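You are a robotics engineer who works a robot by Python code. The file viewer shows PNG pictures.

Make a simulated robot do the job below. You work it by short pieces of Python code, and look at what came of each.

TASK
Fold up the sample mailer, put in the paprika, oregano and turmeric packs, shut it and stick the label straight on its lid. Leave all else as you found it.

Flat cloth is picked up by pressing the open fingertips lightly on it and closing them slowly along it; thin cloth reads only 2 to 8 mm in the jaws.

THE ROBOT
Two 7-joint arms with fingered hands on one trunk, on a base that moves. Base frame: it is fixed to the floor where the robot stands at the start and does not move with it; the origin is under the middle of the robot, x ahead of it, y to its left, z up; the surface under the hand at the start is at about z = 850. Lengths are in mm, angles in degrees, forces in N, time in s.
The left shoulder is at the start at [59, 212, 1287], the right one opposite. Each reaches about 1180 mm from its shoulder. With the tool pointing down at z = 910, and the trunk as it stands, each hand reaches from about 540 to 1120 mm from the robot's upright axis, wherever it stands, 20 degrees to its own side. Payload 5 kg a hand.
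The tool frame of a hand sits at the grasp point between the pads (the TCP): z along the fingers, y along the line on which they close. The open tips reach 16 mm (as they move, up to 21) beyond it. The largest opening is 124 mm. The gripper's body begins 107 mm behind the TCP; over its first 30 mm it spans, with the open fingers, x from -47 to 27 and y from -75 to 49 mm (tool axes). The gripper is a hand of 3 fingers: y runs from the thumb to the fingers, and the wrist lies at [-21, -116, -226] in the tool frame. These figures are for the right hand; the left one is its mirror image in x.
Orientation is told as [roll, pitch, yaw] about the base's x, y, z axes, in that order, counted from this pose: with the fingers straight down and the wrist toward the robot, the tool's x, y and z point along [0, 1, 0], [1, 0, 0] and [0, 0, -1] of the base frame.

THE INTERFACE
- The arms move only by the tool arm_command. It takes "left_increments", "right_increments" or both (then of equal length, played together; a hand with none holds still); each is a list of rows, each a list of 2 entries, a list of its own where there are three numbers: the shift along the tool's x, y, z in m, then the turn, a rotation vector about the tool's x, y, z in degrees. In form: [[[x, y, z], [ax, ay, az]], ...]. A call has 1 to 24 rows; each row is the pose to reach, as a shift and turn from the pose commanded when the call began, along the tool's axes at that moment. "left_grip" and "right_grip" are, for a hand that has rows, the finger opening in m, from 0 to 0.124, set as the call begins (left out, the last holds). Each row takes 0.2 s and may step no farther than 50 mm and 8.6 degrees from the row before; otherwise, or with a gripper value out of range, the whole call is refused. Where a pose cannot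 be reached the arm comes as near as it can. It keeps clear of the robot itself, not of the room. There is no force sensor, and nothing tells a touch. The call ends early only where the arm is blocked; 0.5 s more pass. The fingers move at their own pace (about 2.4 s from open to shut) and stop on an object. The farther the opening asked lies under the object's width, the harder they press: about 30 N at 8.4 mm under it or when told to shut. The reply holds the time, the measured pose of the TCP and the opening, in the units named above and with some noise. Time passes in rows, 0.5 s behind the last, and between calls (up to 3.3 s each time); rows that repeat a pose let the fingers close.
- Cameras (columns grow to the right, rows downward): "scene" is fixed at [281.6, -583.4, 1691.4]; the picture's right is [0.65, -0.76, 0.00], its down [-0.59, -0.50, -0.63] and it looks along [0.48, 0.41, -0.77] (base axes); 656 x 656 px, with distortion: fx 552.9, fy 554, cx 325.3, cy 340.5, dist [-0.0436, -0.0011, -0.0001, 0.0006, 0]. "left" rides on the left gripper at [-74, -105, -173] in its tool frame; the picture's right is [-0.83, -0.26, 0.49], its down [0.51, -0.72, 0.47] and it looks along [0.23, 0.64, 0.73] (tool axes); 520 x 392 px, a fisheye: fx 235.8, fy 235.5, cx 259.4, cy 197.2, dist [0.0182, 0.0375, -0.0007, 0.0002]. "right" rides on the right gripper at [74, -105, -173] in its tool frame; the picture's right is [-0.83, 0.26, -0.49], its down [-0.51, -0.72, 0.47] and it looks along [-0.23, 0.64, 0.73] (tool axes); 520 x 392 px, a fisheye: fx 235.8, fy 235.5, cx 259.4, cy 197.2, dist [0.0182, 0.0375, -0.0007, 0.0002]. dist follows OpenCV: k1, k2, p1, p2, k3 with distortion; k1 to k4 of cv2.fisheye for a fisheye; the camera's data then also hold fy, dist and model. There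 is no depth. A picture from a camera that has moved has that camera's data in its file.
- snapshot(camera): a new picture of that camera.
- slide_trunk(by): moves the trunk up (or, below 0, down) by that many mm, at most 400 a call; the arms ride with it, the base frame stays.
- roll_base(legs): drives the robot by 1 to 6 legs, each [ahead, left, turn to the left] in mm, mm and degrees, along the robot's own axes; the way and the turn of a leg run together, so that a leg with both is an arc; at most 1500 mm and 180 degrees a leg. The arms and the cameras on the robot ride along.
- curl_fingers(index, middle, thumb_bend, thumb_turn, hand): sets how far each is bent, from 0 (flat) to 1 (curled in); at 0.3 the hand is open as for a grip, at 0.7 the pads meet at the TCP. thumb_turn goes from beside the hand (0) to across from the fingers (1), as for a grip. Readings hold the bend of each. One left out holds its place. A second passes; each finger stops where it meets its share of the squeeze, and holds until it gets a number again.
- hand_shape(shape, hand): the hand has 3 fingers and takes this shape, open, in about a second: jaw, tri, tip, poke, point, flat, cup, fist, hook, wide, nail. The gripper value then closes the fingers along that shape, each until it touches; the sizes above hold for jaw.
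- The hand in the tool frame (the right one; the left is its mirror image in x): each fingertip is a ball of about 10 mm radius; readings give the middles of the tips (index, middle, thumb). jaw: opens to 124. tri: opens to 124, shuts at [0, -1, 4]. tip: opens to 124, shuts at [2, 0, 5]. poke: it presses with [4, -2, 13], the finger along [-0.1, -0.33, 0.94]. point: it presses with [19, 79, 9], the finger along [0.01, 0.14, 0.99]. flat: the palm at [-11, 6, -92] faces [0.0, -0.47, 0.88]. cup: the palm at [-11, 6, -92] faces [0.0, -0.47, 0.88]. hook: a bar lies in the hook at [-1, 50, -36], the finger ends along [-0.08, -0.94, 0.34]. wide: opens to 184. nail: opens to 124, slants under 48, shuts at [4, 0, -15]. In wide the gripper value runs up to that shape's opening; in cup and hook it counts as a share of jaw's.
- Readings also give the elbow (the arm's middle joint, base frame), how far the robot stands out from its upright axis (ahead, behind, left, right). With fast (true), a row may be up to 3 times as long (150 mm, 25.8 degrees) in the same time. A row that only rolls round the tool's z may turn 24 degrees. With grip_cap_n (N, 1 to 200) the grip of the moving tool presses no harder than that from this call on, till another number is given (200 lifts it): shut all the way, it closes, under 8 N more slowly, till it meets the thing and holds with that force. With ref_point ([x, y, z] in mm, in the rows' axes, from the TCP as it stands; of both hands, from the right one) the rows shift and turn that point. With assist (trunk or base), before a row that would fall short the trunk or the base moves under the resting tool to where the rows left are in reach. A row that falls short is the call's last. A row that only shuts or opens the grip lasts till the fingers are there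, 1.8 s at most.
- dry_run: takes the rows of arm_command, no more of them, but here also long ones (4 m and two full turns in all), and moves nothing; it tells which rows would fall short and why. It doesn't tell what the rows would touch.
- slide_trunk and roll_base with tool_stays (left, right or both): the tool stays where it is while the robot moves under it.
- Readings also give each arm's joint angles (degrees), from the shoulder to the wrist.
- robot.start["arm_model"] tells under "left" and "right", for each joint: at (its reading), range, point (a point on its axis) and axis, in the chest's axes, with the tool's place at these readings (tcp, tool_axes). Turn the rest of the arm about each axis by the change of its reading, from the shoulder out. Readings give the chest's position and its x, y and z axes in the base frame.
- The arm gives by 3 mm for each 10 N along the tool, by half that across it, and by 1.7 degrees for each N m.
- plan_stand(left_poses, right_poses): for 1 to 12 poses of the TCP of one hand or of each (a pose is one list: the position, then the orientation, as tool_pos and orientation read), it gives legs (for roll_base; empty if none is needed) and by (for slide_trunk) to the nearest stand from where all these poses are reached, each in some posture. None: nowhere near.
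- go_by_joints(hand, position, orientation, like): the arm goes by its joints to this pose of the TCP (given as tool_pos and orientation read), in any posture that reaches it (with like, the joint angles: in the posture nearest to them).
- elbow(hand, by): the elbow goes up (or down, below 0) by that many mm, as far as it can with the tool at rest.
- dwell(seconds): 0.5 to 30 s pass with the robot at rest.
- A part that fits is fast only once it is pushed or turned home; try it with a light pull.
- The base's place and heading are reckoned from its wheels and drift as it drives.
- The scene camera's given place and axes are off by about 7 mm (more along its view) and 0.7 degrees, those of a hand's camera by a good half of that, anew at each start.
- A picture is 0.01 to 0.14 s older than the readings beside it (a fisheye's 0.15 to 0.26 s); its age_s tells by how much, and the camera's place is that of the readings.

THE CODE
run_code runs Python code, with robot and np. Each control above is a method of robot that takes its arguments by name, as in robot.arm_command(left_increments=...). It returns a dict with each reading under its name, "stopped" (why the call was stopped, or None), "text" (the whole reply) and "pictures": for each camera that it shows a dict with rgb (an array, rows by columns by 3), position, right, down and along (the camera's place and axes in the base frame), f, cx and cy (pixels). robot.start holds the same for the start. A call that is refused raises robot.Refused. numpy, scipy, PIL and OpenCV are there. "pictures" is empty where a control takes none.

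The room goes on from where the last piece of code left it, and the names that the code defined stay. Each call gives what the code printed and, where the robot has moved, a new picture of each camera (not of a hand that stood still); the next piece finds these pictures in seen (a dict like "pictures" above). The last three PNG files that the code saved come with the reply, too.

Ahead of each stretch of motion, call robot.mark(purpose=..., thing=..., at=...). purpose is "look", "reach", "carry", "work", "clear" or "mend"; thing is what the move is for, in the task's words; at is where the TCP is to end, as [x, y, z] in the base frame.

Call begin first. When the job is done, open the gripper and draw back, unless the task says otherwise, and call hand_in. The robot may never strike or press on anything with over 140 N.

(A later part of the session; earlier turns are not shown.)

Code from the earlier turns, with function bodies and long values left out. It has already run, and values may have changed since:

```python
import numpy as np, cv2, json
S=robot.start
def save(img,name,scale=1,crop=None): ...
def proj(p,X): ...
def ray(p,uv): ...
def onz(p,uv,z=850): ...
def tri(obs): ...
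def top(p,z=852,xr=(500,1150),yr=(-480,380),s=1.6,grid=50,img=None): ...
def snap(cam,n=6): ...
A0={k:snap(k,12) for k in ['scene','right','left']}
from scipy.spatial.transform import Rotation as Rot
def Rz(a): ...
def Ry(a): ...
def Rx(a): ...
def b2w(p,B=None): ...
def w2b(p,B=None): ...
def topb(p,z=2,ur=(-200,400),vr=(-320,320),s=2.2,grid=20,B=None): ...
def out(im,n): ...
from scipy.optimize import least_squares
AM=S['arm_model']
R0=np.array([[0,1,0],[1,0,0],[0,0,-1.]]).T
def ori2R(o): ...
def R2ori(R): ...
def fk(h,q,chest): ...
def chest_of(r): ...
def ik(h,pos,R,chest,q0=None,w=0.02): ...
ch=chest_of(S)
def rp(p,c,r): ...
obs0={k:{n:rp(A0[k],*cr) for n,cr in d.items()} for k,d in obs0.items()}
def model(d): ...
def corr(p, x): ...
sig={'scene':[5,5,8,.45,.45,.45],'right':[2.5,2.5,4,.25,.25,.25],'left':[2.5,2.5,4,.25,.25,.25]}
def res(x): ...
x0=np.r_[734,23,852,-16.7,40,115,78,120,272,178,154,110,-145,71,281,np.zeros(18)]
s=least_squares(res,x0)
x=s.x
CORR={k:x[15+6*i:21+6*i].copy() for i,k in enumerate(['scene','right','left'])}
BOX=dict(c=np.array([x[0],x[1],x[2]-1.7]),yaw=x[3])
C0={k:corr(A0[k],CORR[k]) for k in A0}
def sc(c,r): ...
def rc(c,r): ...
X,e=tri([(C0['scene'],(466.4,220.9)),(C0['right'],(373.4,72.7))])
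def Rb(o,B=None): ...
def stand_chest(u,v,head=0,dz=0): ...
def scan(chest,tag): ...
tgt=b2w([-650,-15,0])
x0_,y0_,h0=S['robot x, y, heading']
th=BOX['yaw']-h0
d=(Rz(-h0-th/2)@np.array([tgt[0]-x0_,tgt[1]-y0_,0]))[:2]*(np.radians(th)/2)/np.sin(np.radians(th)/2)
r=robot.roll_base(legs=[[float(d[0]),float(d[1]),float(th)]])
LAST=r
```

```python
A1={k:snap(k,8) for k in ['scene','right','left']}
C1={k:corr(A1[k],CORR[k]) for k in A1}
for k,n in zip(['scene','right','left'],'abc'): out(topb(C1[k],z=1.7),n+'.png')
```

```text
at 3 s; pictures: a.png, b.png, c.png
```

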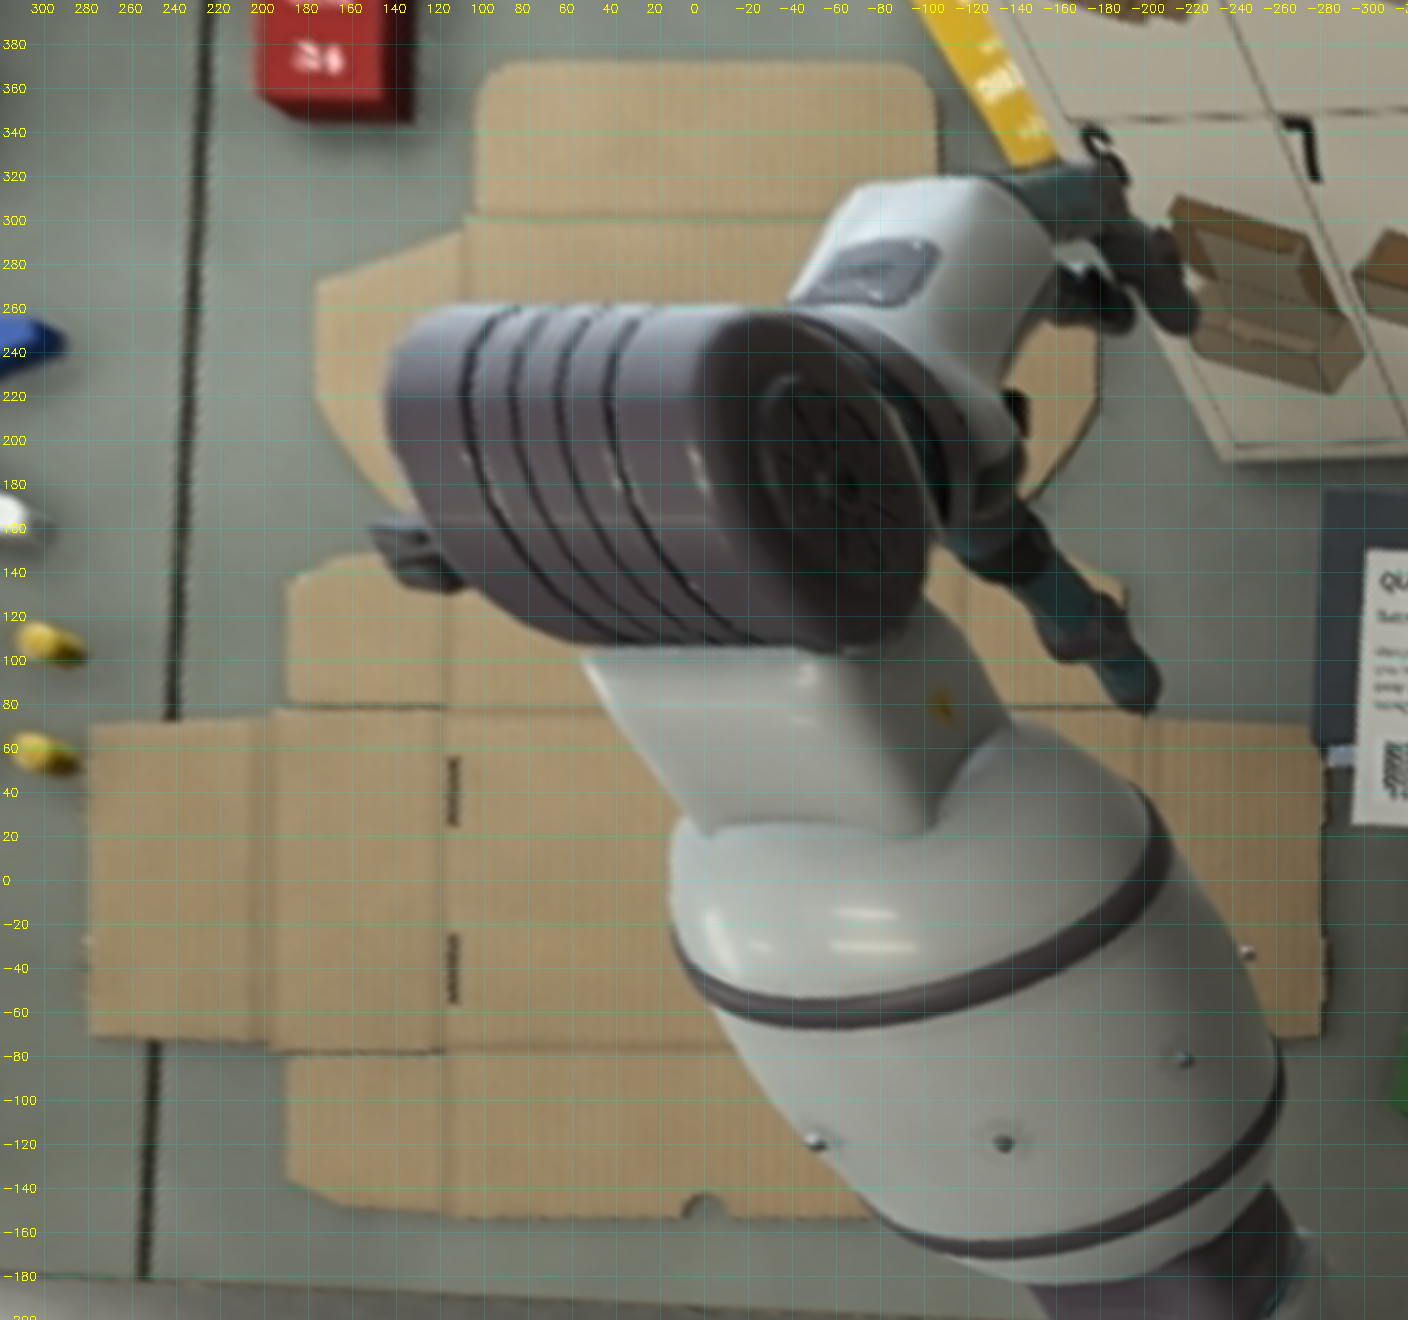

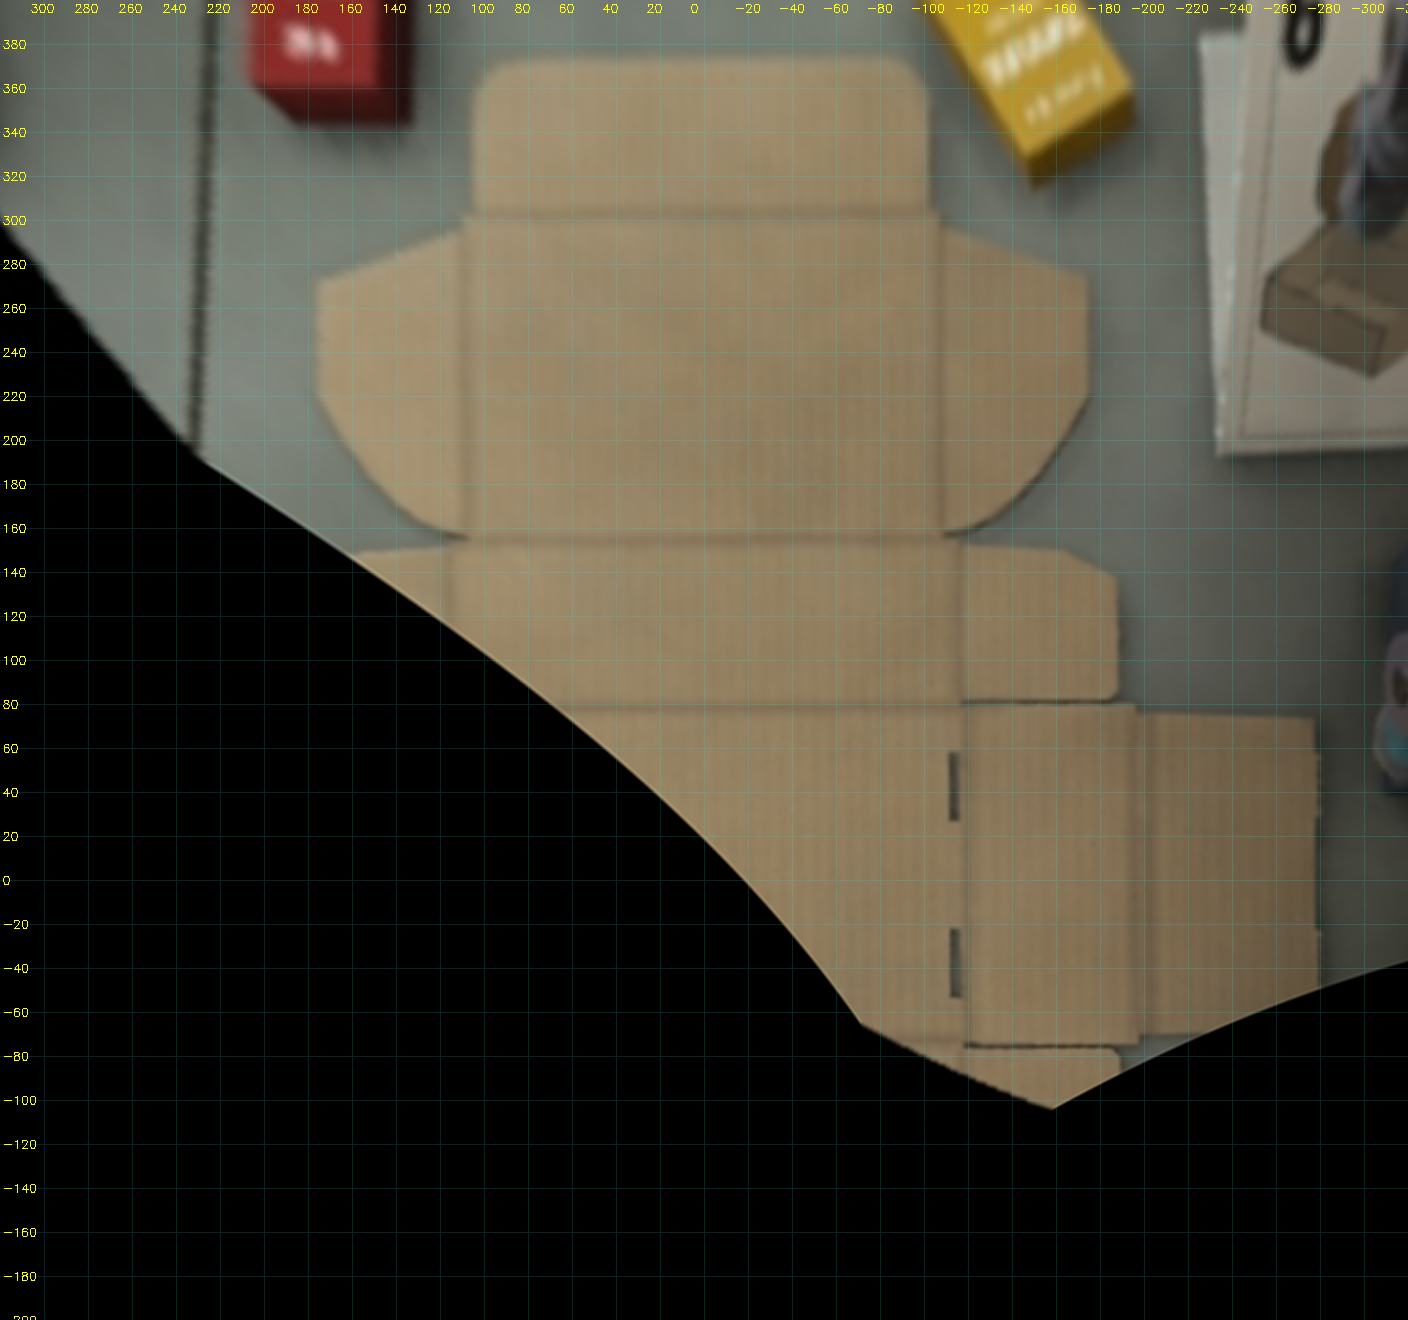

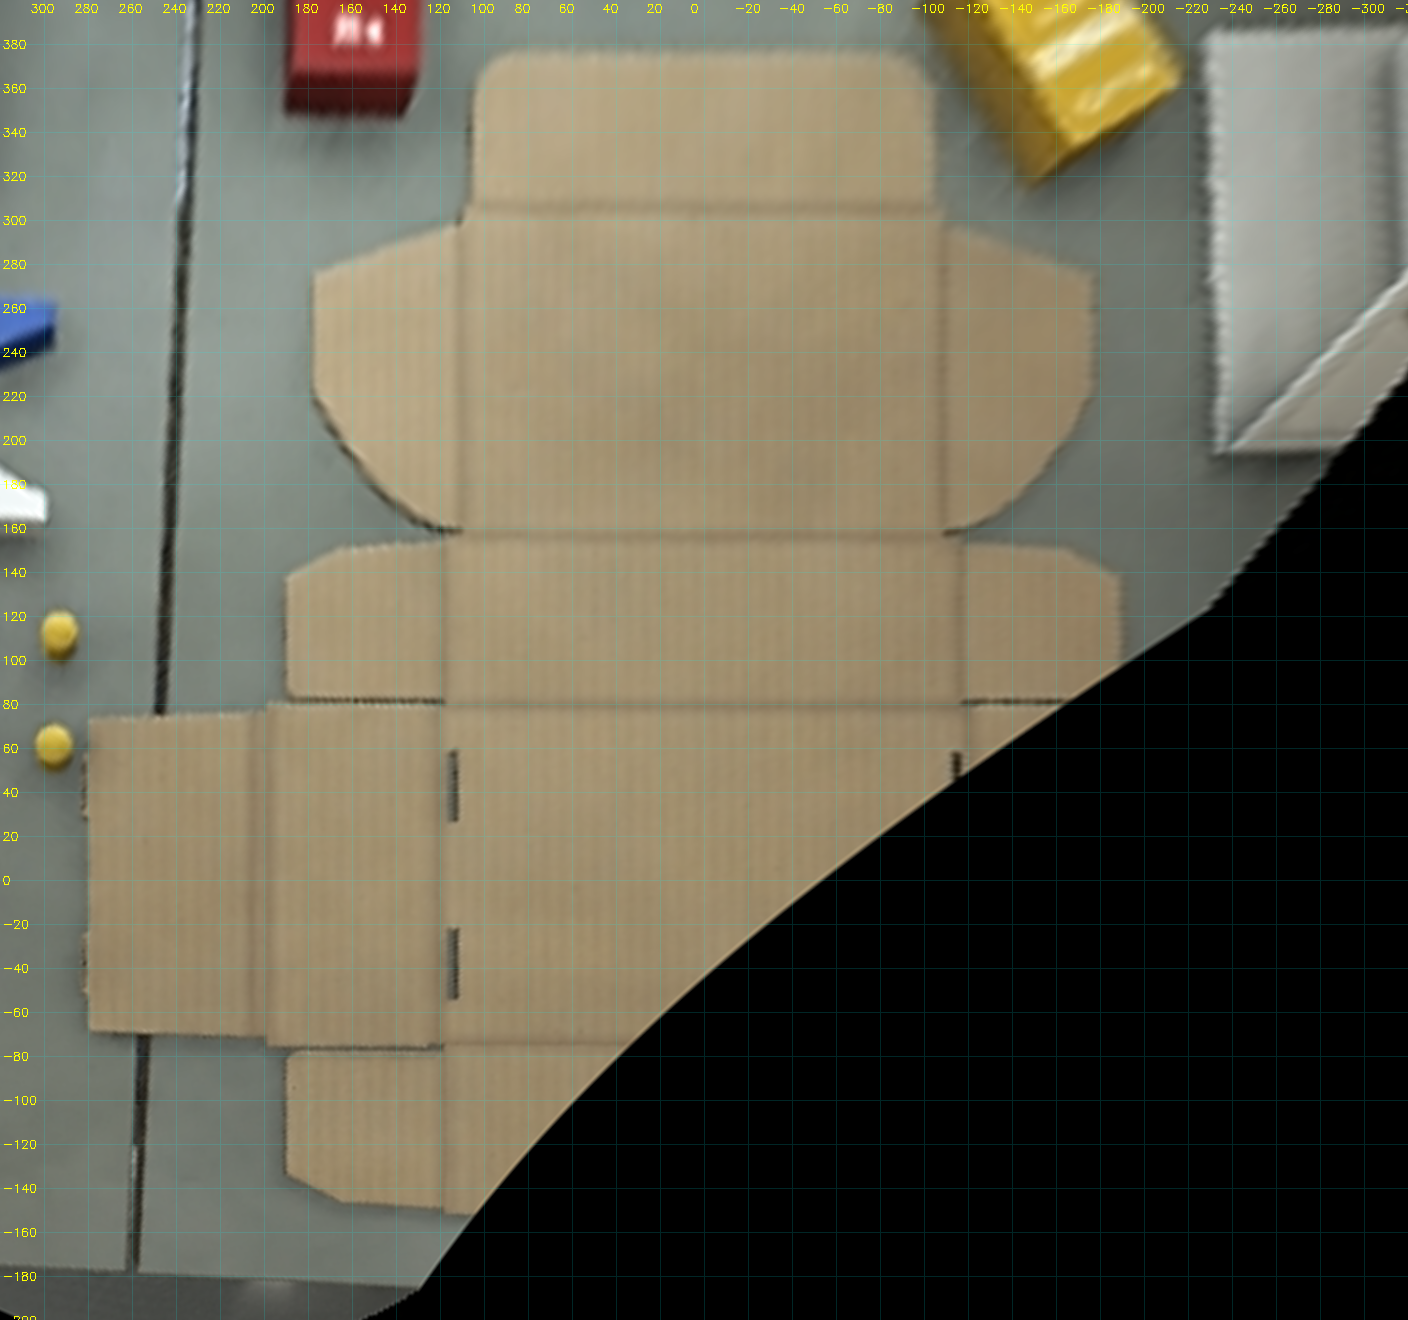

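```python
from scipy.interpolate import PchipInterpolator
from scipy.spatial.transform import Slerp
dd=Rz(BOX['yaw'])@np.array([2.4,-0.3,0]); BOX['c']=BOX['c']+dd
CORR['scene'][:3]+=np.array([A0['scene'][k] for k in ('right','down','along')])@dd
BOX['c'][2]=851.0
W=dict(c=BOX['c'].copy(),yaw=BOX['yaw'])   # fixed work frame = blank at the start
CMD={}
def meas(h,r=None):
    r=r or LAST; return np.array(r[h+'_tool_pos']),ori2R(r[h+'_orientation'])
def sync(h): CMD[h]=meas(h)
sync('left');sync('right')
def ang(Ra,Rb_): return np.degrees(Rot.from_matrix(Ra.T@Rb_).magnitude())
def P(p,R,pt=(0,0,0),B=None):
    """world pose that puts tool point pt at box point p, with turn R (box axes)"""
    B=B or BOX; Rw=Rz(B['yaw'])@R; return (b2w(p,B)-Rw@np.array(pt,float),Rw)
def O(yaw=0,fwd=0,side=0):
    """fingers down, leaned fwd (tips toward tool +y), side (about tool y), then yawed"""
    return Rz(yaw)@Rx(side)@Ry(-fwd)@R0
def curve(start,wps,v,w):
    ps=[start]+list(wps); t=[0.]
    for a,b in zip(ps[:-1],ps[1:]):
        vv=b[2] if len(b)>2 else v
        t.append(t[-1]+max(np.linalg.norm(a[0]-b[0])/vv,ang(a[1],b[1])/w,1e-3))
    t=np.array(t); fp=PchipInterpolator(t,np.array([p[0] for p in ps])); fr=Slerp(t,Rot.from_matrix([p[1] for p in ps]))
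    return t[-1],lambda s:(fp(min(s*t[-1],t[-1])),fr(min(s*t[-1],t[-1])).as_matrix())
def plan(left=None,right=None,v=32,w=6.5,n=None):
    cs={h:curve(CMD[h],wp,v,w) for h,wp in (('left',left),('right',right)) if wp}
    N=n or max(1,int(np.ceil(max(c[0] for c in cs.values()))))
    while True:
        s=np.arange(1,N+1)/N; s=0.75*s+0.25*(3*s**2-2*s**3); s[-1]=1
        rows={h:[c[1](x) for x in s] for h,c in cs.items()}
        ok=all(np.linalg.norm(a[0]-b[0])<48 and ang(a[1],b[1])<8.3 for h in rows for a,b in zip([CMD[h]]+rows[h][:-1],rows[h]))
        if ok: return rows
        N+=1
def incs(c,rows): return [[(c[1].T@(p-c[0])/1000).tolist(),np.degrees(Rot.from_matrix(c[1].T@R).as_rotvec()).tolist()] for p,R in rows]
def tips(h,r=None):
    r=r or LAST; p,R=meas(h,r); return p+np.array(r[h+'_fingertips'])@R.T
def rep(hs=('left','right')):
    for h in hs:
        p,R=meas(h); e=(p-CMD[h][0])@Rz(BOX['yaw'])
        print(h,'tcp',w2b(p).round(1),'err',e.round(1),'aerr %.1f'%ang(R,CMD[h][1]),'w',LAST[h+'_grip_width'],'bend',LAST[h+'_bend'],'\n   tips(box)',w2b(tips(h)).round(1).tolist(),'tool',LAST[h+'_fingertips'],'\n   q',LAST[h+'_joint angles'],'elb',w2b(LAST[h+'_elbow']).round(0))
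def play(rows,lg=None,rg=None,cap=None,quiet=False,**kw):
    global LAST
    N=len(next(iter(rows.values()))); k=int(np.ceil(N/24)); b=[round(i*N/k) for i in range(k+1)]
    for i in range(k):
        a=dict(kw)
        for h in rows: a[h+'_increments']=incs(CMD[h],rows[h][b[i]:b[i+1]])
        if i==0:
            if lg is not None: a['left_grip']=lg/1000
            if rg is not None: a['right_grip']=rg/1000
            if cap is not None: a['grip_cap_n']=cap
        r=robot.arm_command(**a); LAST=r
        for h in rows: CMD[h]=rows[h][b[i+1]-1]
        extra=[l for l in r['text'].split('\n') if not l.startswith(('left_','right_','clock','trunk tr','robot x','stands out','chest'))]
        if extra: print(extra)
        if r['stopped']: print('STOPPED',r['stopped']); rep(list(rows)); raise RuntimeError('stopped')
    if not quiet: rep(list(rows))
    return r
def go(left=None,right=None,v=32,w=6.5,n=None,**kw): return play(plan(left,right,v,w,n),**kw)
def dry(left=None,right=None,v=32,w=6.5,n=None):
    rows=plan(left,right,v,w,n); a={}
    for h in rows:
        rr=rows[h]
        if len(rr)>24: rr=[rr[int(round(i))] for i in np.linspace(0,len(rr)-1,24)]
        a[h+'_increments']=incs(CMD[h],rr)
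    print(len(rows[h]),'rows:',robot.dry_run(**a)['text'])
def mark(p,t,pose): robot.mark(purpose=p,thing=t,at=np.round(pose[0] if isinstance(pose,tuple) else pose).tolist())
def shape(h,s):
    global LAST; LAST=robot.hand_shape(shape=s,hand=h)
def curl(h,**k):
    global LAST; LAST=robot.curl_fingers(hand=h,**k)
Lp=P([245,200,45],O(-90,15),pt=(0,-28,-8))
Rp=P([-75,0,26],O(0))
dry(left=[Lp],right=[P([-20,-90,95],O(0)),Rp])
```

```text
15 rows: every row is in reach
left fingertips at the last pose, as now bent (base frame): [[984.0, 53.0, 909.0], [1008.0, 46.0, 908.0], [1033.0, 183.0, 874.0]]
right fingertips at the last pose, as now bent (base frame): [[728.0, 34.0, 873.0], [722.0, 10.0, 872.0], [588.0, 66.0, 875.0]]
at 3 s; pictures: scene
```

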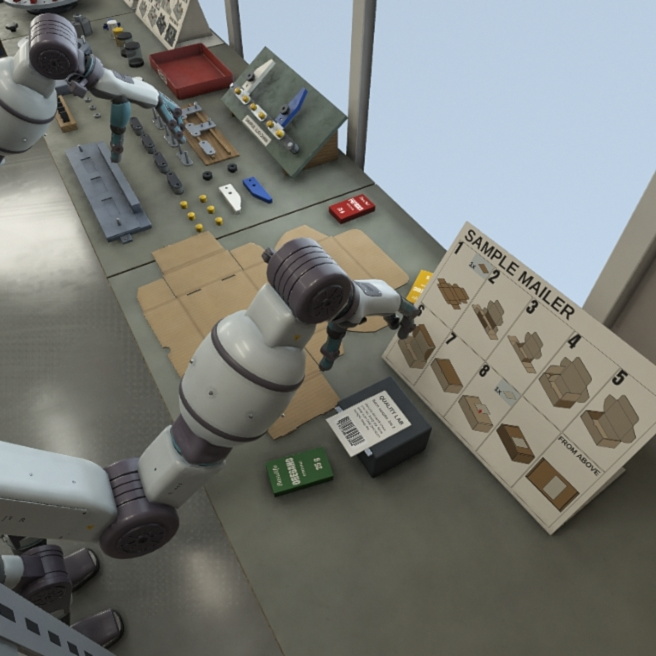

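```python
mark('reach','sample mailer',Lp)
shape('left','nail')
go(left=[Lp],right=[P([-20,-90,95],O(0)),Rp],lg=36,rg=90)
```

```text
["left joints allow a turn about the tool's z of: [10.0, -180.0]", "right joints allow a turn about the tool's z of: [60.0, -260.0]"]
left tcp [244.3 169.6  41. ] err [-0.7 -1.2 -3.5] aerr 0.3 w 36.0 bend [0.7, 0.93, 0.5, 1.0] 
   tips(box) [[240.8, 145.9, 63.6], [257.9, 188.6, 95.0], [241.4, 201.8, 49.2]] tool [[-3.5, 28.9, -15.5], [13.7, -4.0, -57.1], [-2.8, -28.9, -16.4]] 
   q [82.5, 16.9, -23.6, 37.4, 81.1, -92.2, -87.3] elb [-179.  324.  233.]
right tcp [-77.2  -0.5  26.1] err [-2.2 -0.5  0.1] aerr 0.2 w 91.2 bend [0.41, 0.41, 0.41, 0.99] 
   tips(box) [[-21.6, 7.8, 21.0], [-22.5, -15.8, 20.7], [-133.2, -0.1, 22.1]] tool [[8.2, 55.6, 5.0], [-15.4, 54.6, 5.3], [0.5, -56.0, 4.1]] 
   q [40.3, 11.6, -38.7, 125.8, -3.5, -103.5, 39.1] elb [-424. -301.   -8.]
at 7 s; pictures: scene, right, left
```

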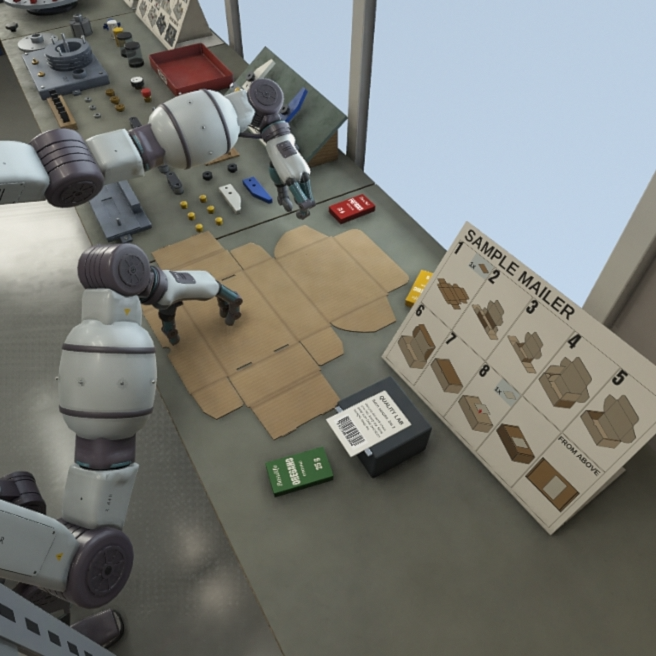

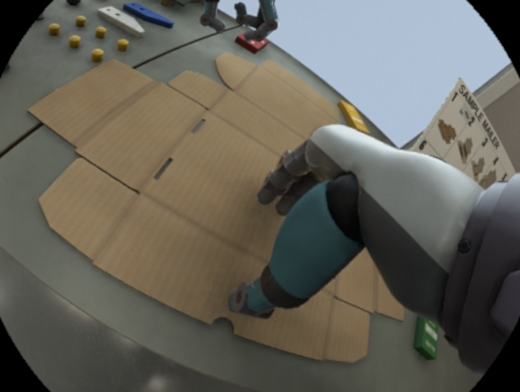

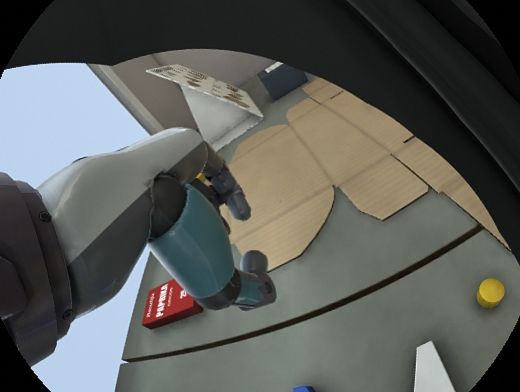

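```python
def pics(n=5,cams=('scene','right','left')):
    global C
    C={k:corr(snap(k,n),CORR[k]) for k in cams}; return C
def view(p,X,half=100,size=900,up=(0,0,1),ret=False):
    """pinhole crop of picture p around world point X"""
    X=np.asarray(X,float); a=X-p['position']; D=np.linalg.norm(a); a/=D
    rgt=np.cross(a,up); rgt/=np.linalg.norm(rgt); dn=np.cross(a,rgt)
    f=size/2/half*D
    g=(np.arange(size)-size/2+.5)/f; U,V=np.meshgrid(g,g)
    uv=proj(p,p['position']+100*(a+U[...,None]*rgt+V[...,None]*dn)).astype(np.float32)
    im=cv2.remap(p['rgb'],uv[...,0],uv[...,1],cv2.INTER_CUBIC)
    q=dict(position=p['position'],right=rgt,down=dn,along=a,f=f,fy=f,cx=size/2-.5,cy=size/2-.5,dist=np.zeros(5),model='radial',rgb=im)
    return q
def dots(q,pts,col=(255,0,0),rad=None):
    im=q['rgb']
    for X in pts:
        u=proj(q,X); 
        if rad: cv2.circle(im,tuple(int(round(t)) for t in u),int(round(rad*q['f']/np.linalg.norm(X-q['position']))),col,1)
        else: cv2.circle(im,tuple(int(round(t)) for t in u),3,col,-1)
    return q
pics(8)
T=tips('left')
for k,n in zip(['scene','right','left'],'abc'):
    out(dots(view(C[k],T[2]+[0,0,10],70),T,rad=10)['rgb'],n+'.png')
```

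```text
at 7 s; pictures: a.png, b.png, c.png
```

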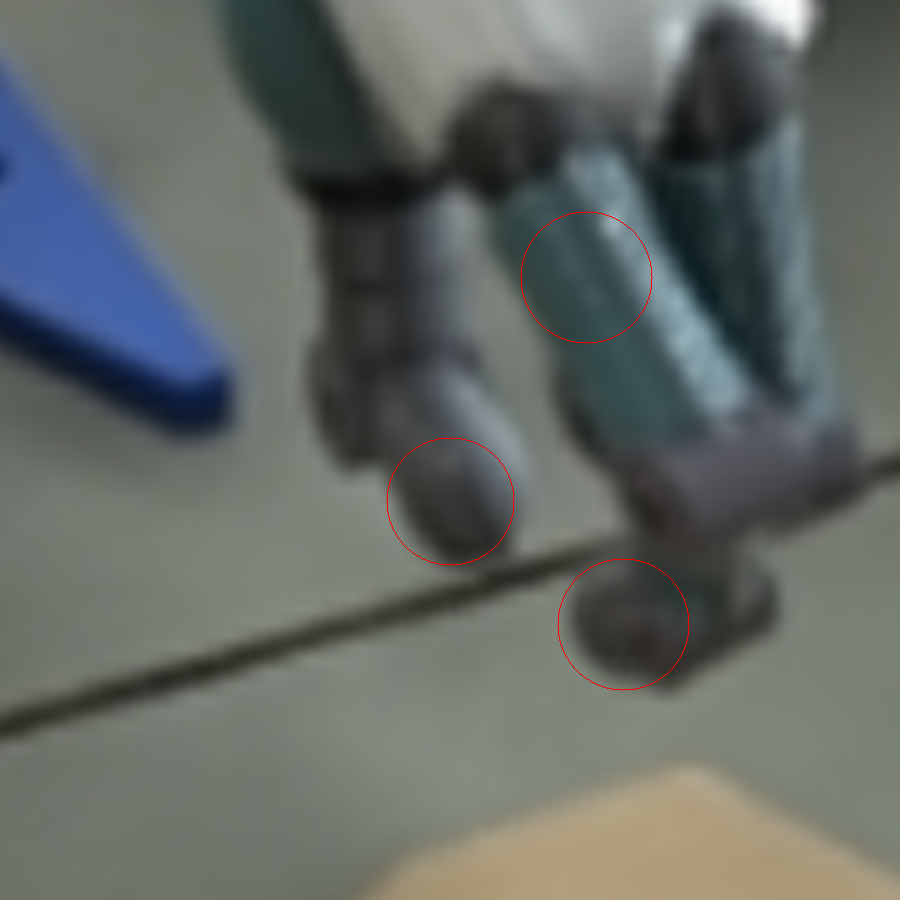

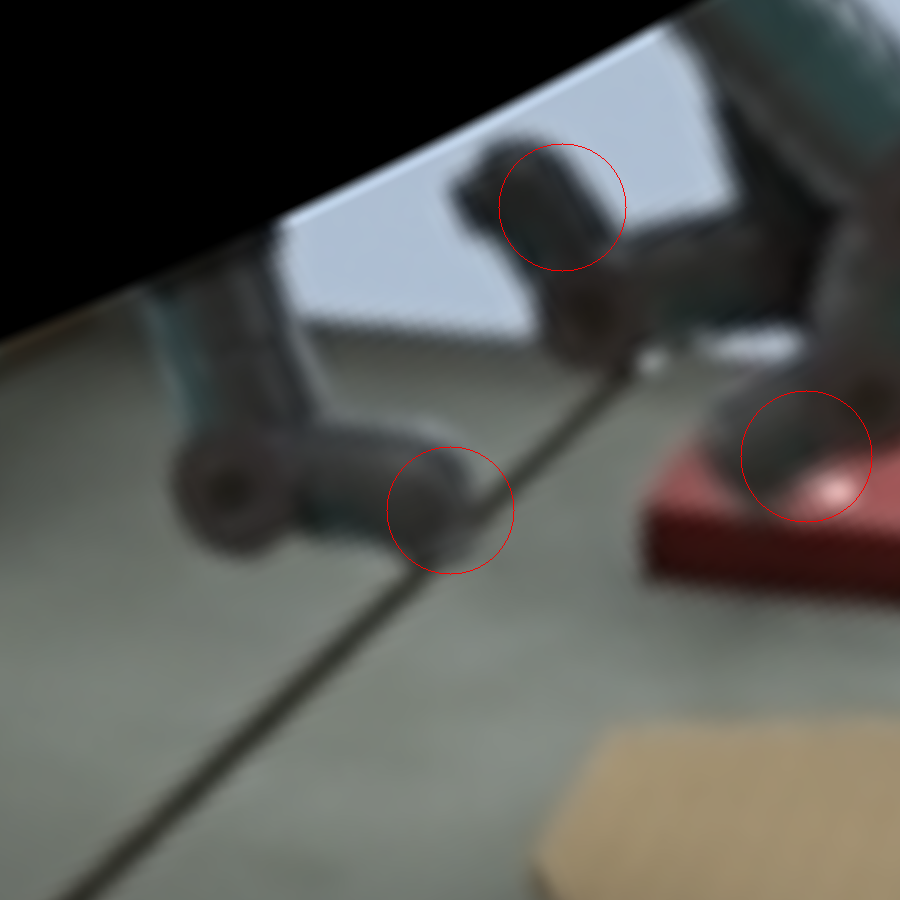

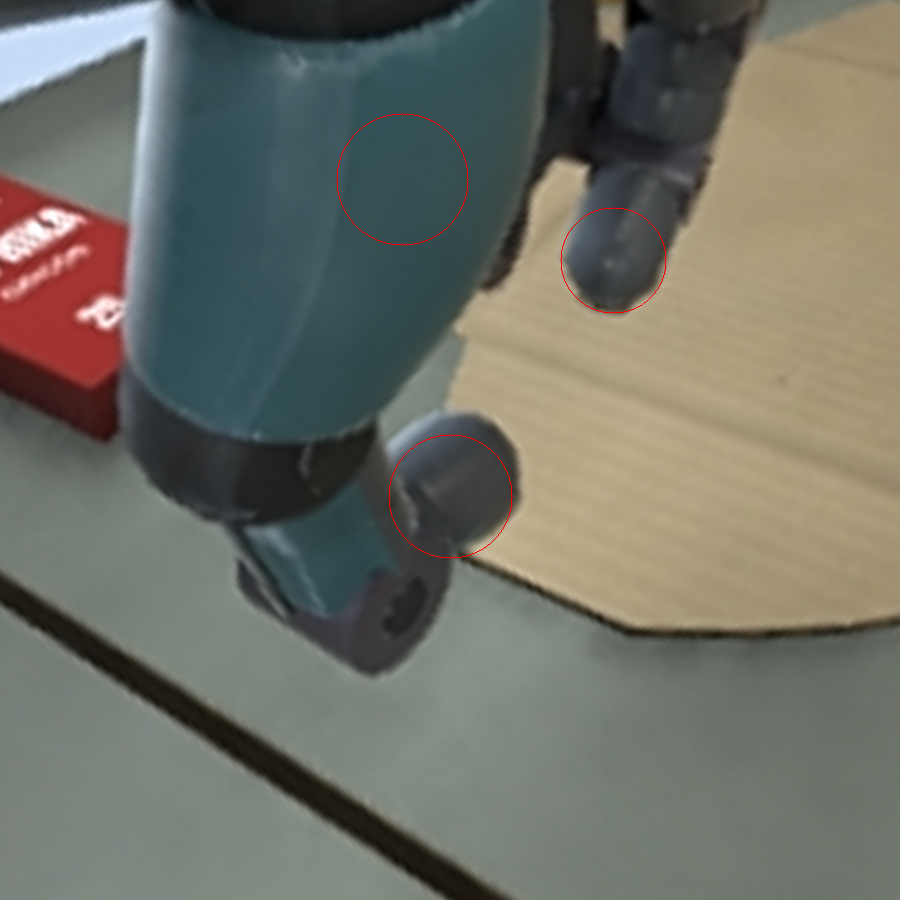

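```python
sync('left');sync('right')
TH=np.array(LAST['left_fingertips'][2])
mark('reach','sample mailer',P([243,197,10],O(-90,5),TH))
curl('left',index=0.0,middle=0.0); rep(['left'])
```

```text
left tcp [244.4 169.9  41.1] err [0.1 0.2 0.1] aerr 0.2 w 78.6 bend [0.38, 0.75, 0.5, 1.0] 
   tips(box) [[232.4, 110.1, 63.5], [258.6, 160.9, 67.4], [241.5, 202.1, 49.4]] tool [[-12.1, 63.5, -6.1], [14.2, 15.6, -23.0], [-2.8, -28.9, -16.4]] 
   q [82.4, 17.0, -23.6, 37.8, 81.0, -92.1, -87.0] elb [-175.  325.  230.]
at 9 s; pictures: scene, left
```

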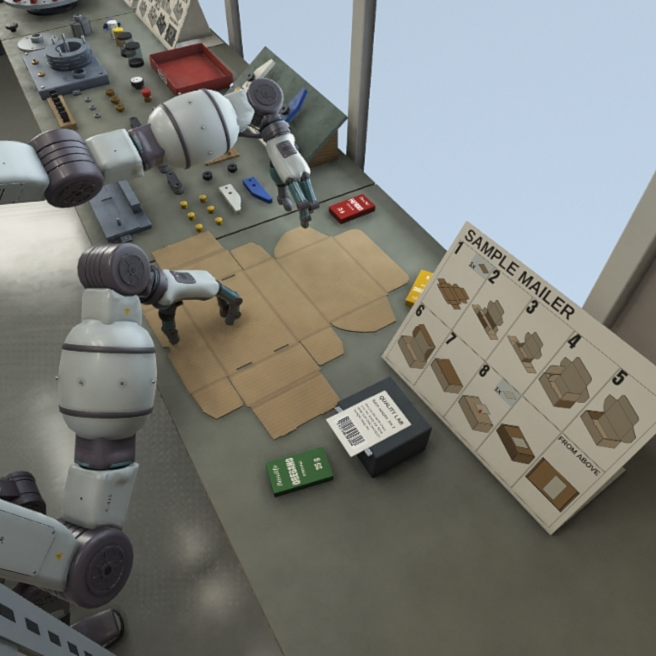

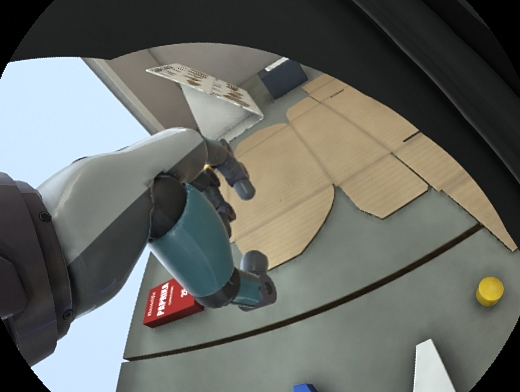

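```python
RH=np.array([0,0,4.6])
go(left=[P([243,198,15],O(-90,6),TH)],right=[P([-75,-40,17],O(0,-0.6),RH),P([-75,-45,8],O(0,-0.6),RH)+(4,)],v=12,w=2)
```

```text
["left joints allow a turn about the tool's z of: [10.0, -220.0]", "right joints allow a turn about the tool's z of: [70.0, -260.0]"]
left tcp [243.4 169.1   3.1] err [-2.4  1.5  1.4] aerr 0.4 w 126.4 bend [0.06, 0.23, 0.49, 1.0] 
   tips(box) [[226.5, 60.2, 39.4], [258.4, 81.7, 20.7], [240.7, 199.5, 16.6]] tool [[-16.6, 112.0, -25.3], [15.2, 88.6, -8.9], [-2.8, -28.9, -16.4]] 
   q [82.2, 15.9, -28.3, 37.9, 74.7, -89.7, -85.8] elb [-177.  311.  227.]
right tcp [-74.1 -44.3  16.7] err [0.8 0.7 4.1] aerr 1.0 w 91.0 bend [0.41, 0.41, 0.41, 0.99] 
   tips(box) [[-18.5, -36.2, 12.0], [-19.8, -59.9, 13.4], [-130.1, -43.6, 12.3]] tool [[8.2, 55.6, 5.0], [-15.5, 54.4, 3.5], [0.5, -56.0, 4.1]] 
   q [37.7, 15.6, -34.5, 127.5, -0.5, -100.5, 37.8] elb [-442. -334.   -6.]
at 10 s; pictures: scene, right, left
```

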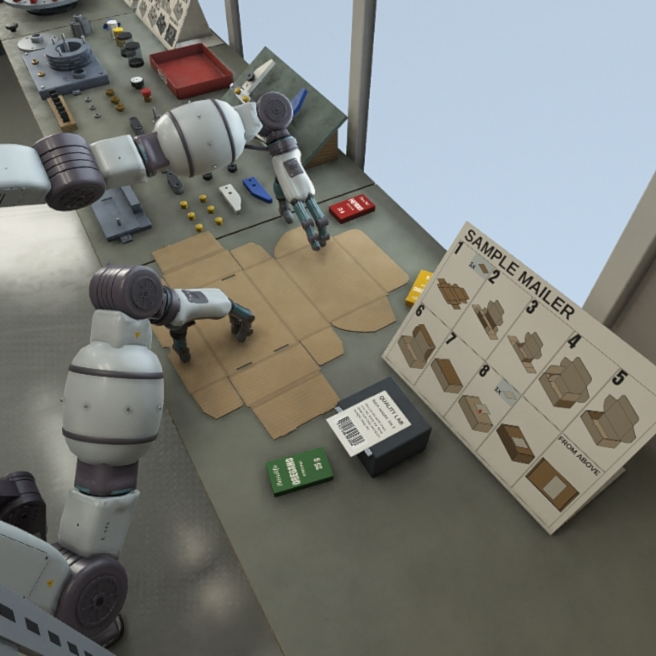

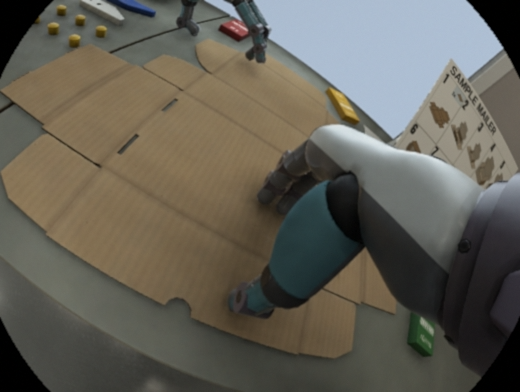

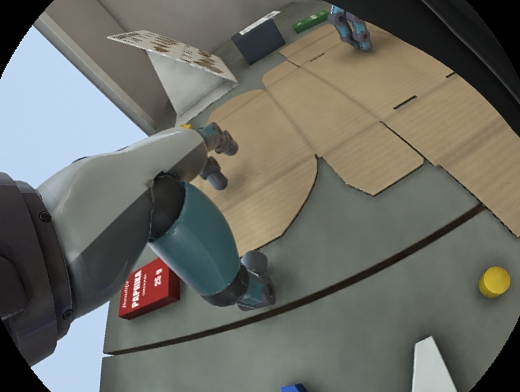

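```python
def rd():
    global LAST; LAST=robot.dwell(seconds=0.5); rep()
def camtool(h,p,r):
    pos,R=meas(h,r); Rc=np.array([p['right'],p['down'],p['along']]).T
    return R.T@(p['position']-pos),R.T@Rc
CT={h:camtool(h,S['pictures'][h],S) for h in ('left','right')}
def tcp_now(h):
    p=robot.snapshot(camera=h)['pictures'][h]; Rc=np.array([p['right'],p['down'],p['along']]).T
    R=Rc@CT[h][1].T; return p['position']-R@CT[h][0],R
for h in ('left','right'):
    for i in range(3):
        p,R=tcp_now(h); print(h,((p-CMD[h][0])@Rz(BOX['yaw'])).round(1),round(ang(R,CMD[h][1]),2))
mark('work','sample mailer',P([243,192,9],O(-90,6),TH))
go(left=[P([243,193,8.5],O(-90,6),TH)],v=3)
```

```text
left [-3.6  0.2  3. ] 0.3
left [-3.6  0.2  3. ] 0.3
left [-3.6  0.2  3. ] 0.3
right [ 0.6 -0.9  3.9] 1.08
right [ 0.6 -0.9  3.9] 1.08
right [ 0.6 -0.9  3.9] 1.08
["left joints allow a turn about the tool's z of: [10.0, -210.0]"]
left tcp [244.7 162.4  -2. ] err [-1.1 -0.2  2.8] aerr 0.4 w 133.4 bend [0.01, 0.12, 0.48, 1.0] 
   tips(box) [[228.2, 47.1, 39.4], [259.7, 53.7, 20.2], [242.0, 192.8, 11.5]] tool [[-16.2, 118.9, -29.7], [15.3, 110.3, -11.3], [-2.8, -28.9, -16.4]] 
   q [82.2, 15.4, -28.4, 37.2, 74.5, -89.2, -86.2] elb [-177.  309.  227.]
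at 12 s; pictures: scene, left
```

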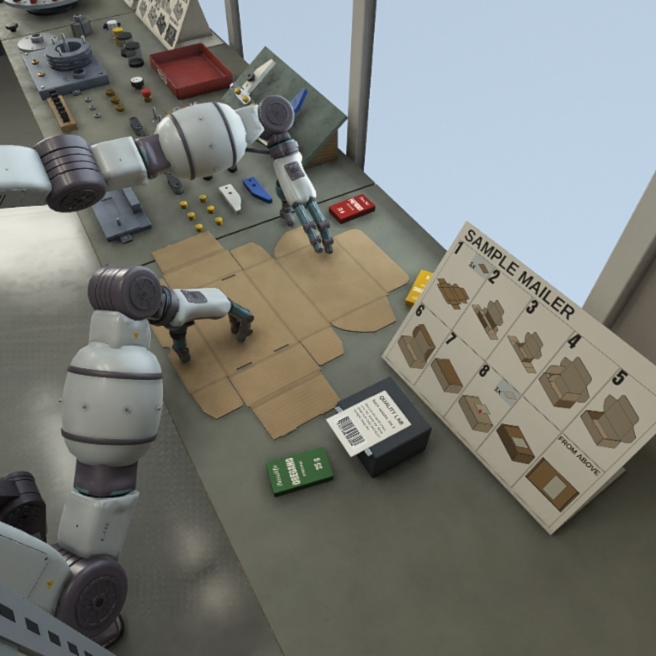

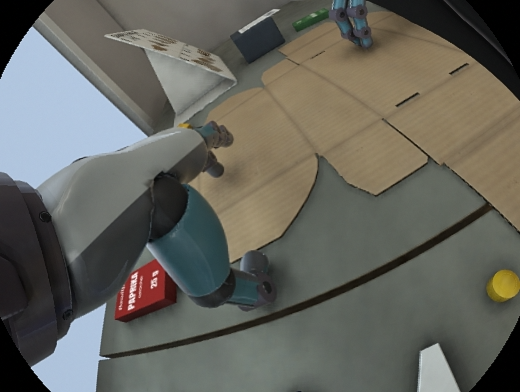

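```python
go(left=[P([243,192,5],O(-90,6),TH),P([243,175,5],O(-90,6),TH)+(4,)],v=2)
pics(4); T=tips('left')
for k,n in zip(['scene','right','left'],'abc'):
    out(dots(view(C[k],T[2],70,700),T,rad=10)['rgb'],n+'.png')
```

```text
["left joints allow a turn about the tool's z of: [10.0, -210.0]"]
left tcp [244.9 146.8  -2.5] err [-0.9  2.2  5.8] aerr 0.6 w 136.3 bend [0.01, 0.0, 0.4, 1.0] 
   tips(box) [[228.4, 31.2, 38.3], [259.5, 18.7, 34.1], [242.4, 180.4, 10.5]] tool [[-16.2, 118.9, -29.7], [15.0, 130.9, -24.4], [-2.6, -32.3, -16.1]] 
   q [81.9, 14.5, -28.6, 37.9, 73.9, -88.5, -85.1] elb [-175.  301.  224.]
at 13 s; pictures: scene, right, left, a.png, b.png, c.png
```

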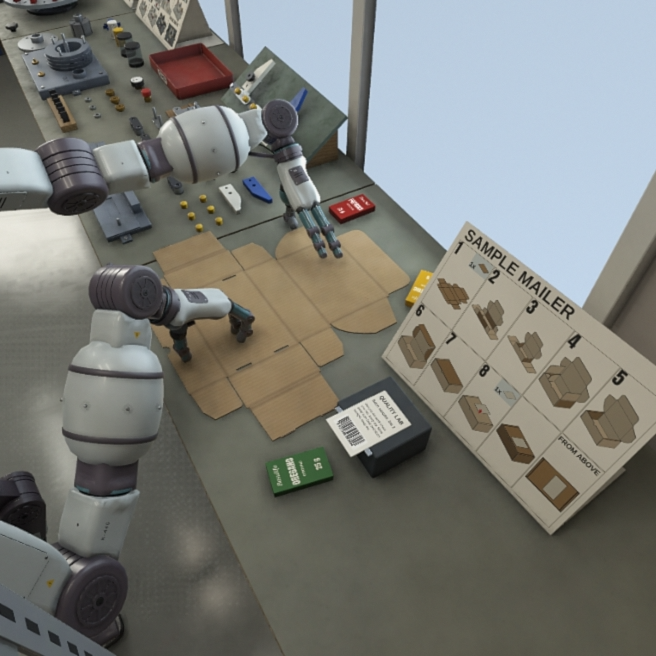

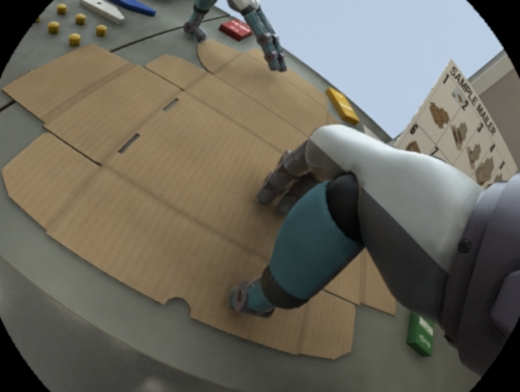

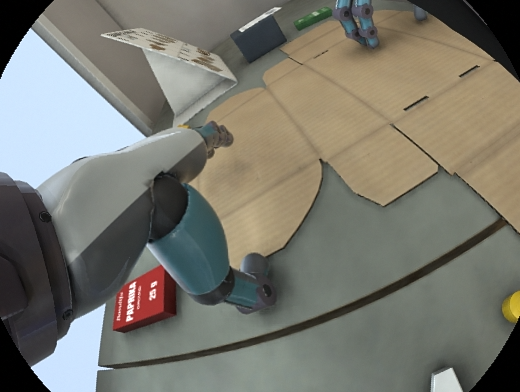

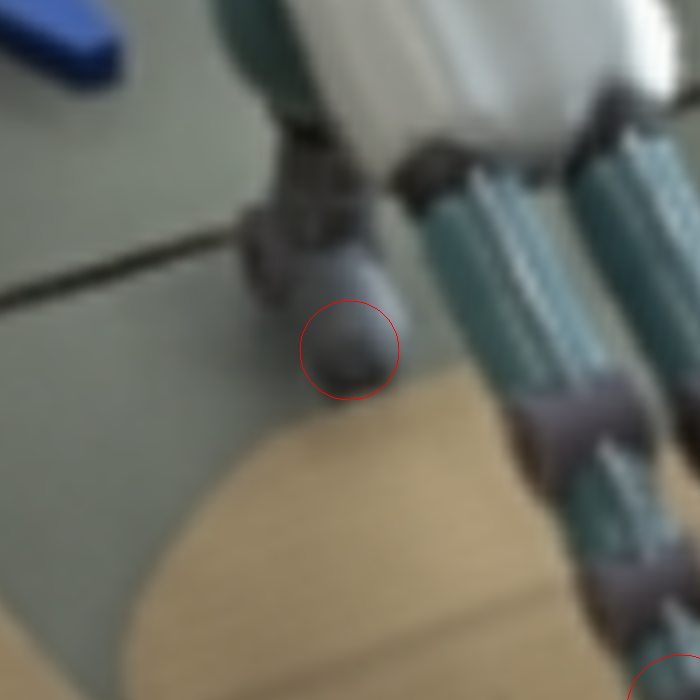

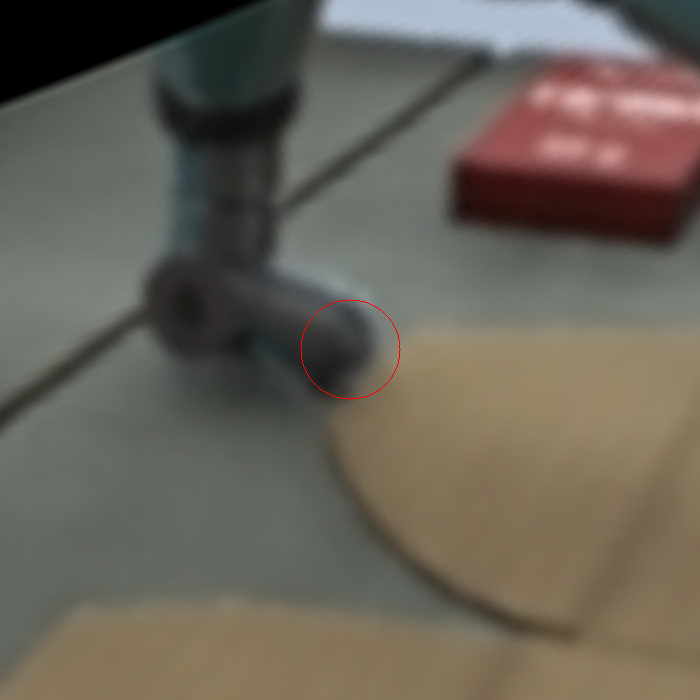

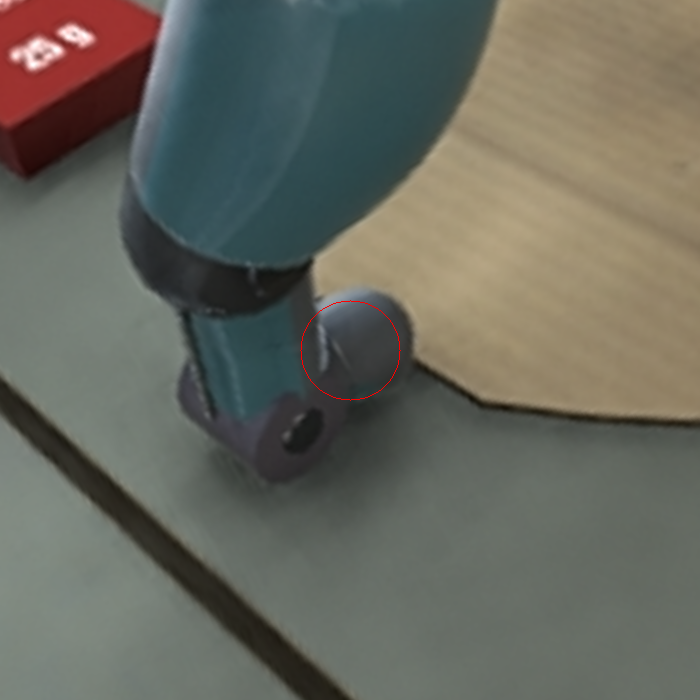

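```python
def blank_model(a):
    """outline polygons of the panels in box axes; a: dict of fold angles"""
    g=lambda k:np.radians(a.get(k,0)); out_={}
    def hinge(F,o,d,th):
        # F=(origin,ex,ey,ez); o: hinge point in F's plane, d: unit direction of the child in F's plane
        O_,ex,ey,ez=F; p=O_+o[0]*ex+o[1]*ey; dv=d[0]*ex+d[1]*ey
        nx=dv*np.cos(th)+ez*np.sin(th); nz=ez*np.cos(th)-dv*np.sin(th)
        return (p,nx,np.cross(nz,nx),nz)
    poly=lambda F,pts:np.array([F[0]+x*F[1]+y*F[2] for x,y in pts])
    B=(np.array([0,0,1.2]),np.array([1.,0,0]),np.array([0,1.,0]),np.array([0,0,1.]))
    out_['base']=poly(B,[(76,119),(76,-119),(-76,-119),(-76,119)])
    Fr={}
    for nm,s in (('back',1),('front',-1)):
        F=hinge(B,(76*s,0),(s,0),g(nm)); Fr[nm]=F
        out_[nm]=poly(F,[(0,117),(77.3,117),(77.3,-117),(0,-117)])
        for sd,t in (('L',1),('R',-1)):
            e=s*t; E=hinge(F,(0,117*e),(0,e),g(nm[0]+sd)); Fr[nm[0]+sd]=E
            out_[nm[0]+sd]=poly(E,[(x,-e*y) for x,y in [(0,3.5),(72,3.5),(72,60),(47,72.5),(0,75.5)]])
    Ld=hinge(Fr['back'],(77.3,0),(1,0),g('lid')); Fr['lid']=Ld
    out_['lid']=poly(Ld,[(0,109),(149.5,109),(149.5,-109),(0,-109)])
    Tk=hinge(Ld,(149.5,0),(1,0),g('tuck')); Fr['tuck']=Tk
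    out_['tuck']=poly(Tk,[(0,104.5),(52,104.5),(65,99),(70.5,87),(70.5,-87),(65,-99),(52,-104.5),(0,-104.5)])
    for sd,e in (('L',1),('R',-1)):
        D=hinge(Ld,(0,109*e),(0,e),g('d'+sd)); Fr['d'+sd]=D
        out_['d'+sd]=poly(D,[(x,-e*y) for x,y in [(0,2),(20,7),(42,26),(67.5,64),(67.5,119),(0,143)]])
        Ou=hinge(B,(0,119.5*e),(0,e),g('o'+sd)); out_['o'+sd]=poly(Ou,[(0,78),(78,78),(78,-78),(0,-78)]); Fr['o'+sd]=Ou
        Sp=hinge(Ou,(78,0),(1,0),g('s'+sd)); out_['s'+sd]=poly(Sp,[(0,74),(6.5,74),(6.5,-74),(0,-74)]); Fr['s'+sd]=Sp
        In=hinge(Sp,(6.5,0),(1,0),g('i'+sd)); out_['i'+sd]=poly(In,[(0,74),(75,71),(75,-71),(0,-74)]); Fr['i'+sd]=In
        for k,u in (('a',40),('b',-40)): out_['slot'+sd+k]=poly(B,[(u-15.5,112*e),(u+15.5,112*e),(u+15.5,116.5*e),(u-15.5,116.5*e)])
    blank_model.F=Fr
    return out_
ANG={}
def wire(q,a=None,B=None,only=None,col=(255,0,0)):
    im=q['rgb'].copy()
    for k,pl in blank_model(ANG if a is None else a).items():
        if only and k not in only: continue
        pl=np.vstack([pl,pl[:1]]); t=np.linspace(0,1,8)[:,None]
        pts=np.vstack([A+(B_-A)*t for A,B_ in zip(pl[:-1],pl[1:])]); Xw=b2w(pts,B)
        if q['model']=='radial' and ((Xw-q['position'])@q['along']).min()<20: continue
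        uv=proj(q,Xw); cv2.polylines(im,[np.round(np.clip(uv,-3e4,3e4)*16).astype(np.int32)],False,col,1,cv2.LINE_AA,4)
    return im
V={}
def show(X,half=200,size=1000,cams=('scene','right','left'),wires=True,a=None,tip=True,B=None,up=(0,0,1)):
    for k,n in zip(cams,'abc'):
        V[k]=view(C[k],b2w(X,B),half[k] if isinstance(half,dict) else half,size,up)
        q=dict(V[k]); q['rgb']=wire(q,a,B) if wires else q['rgb'].copy()
        if tip: dots(q,np.vstack([tips('left'),tips('right')]),(0,255,0),10) if False else None
        out(q['rgb'],n+'.png')
show([130,0,0],260,1100)
```

```text
at 13 s; pictures: a.png, b.png, c.png
```

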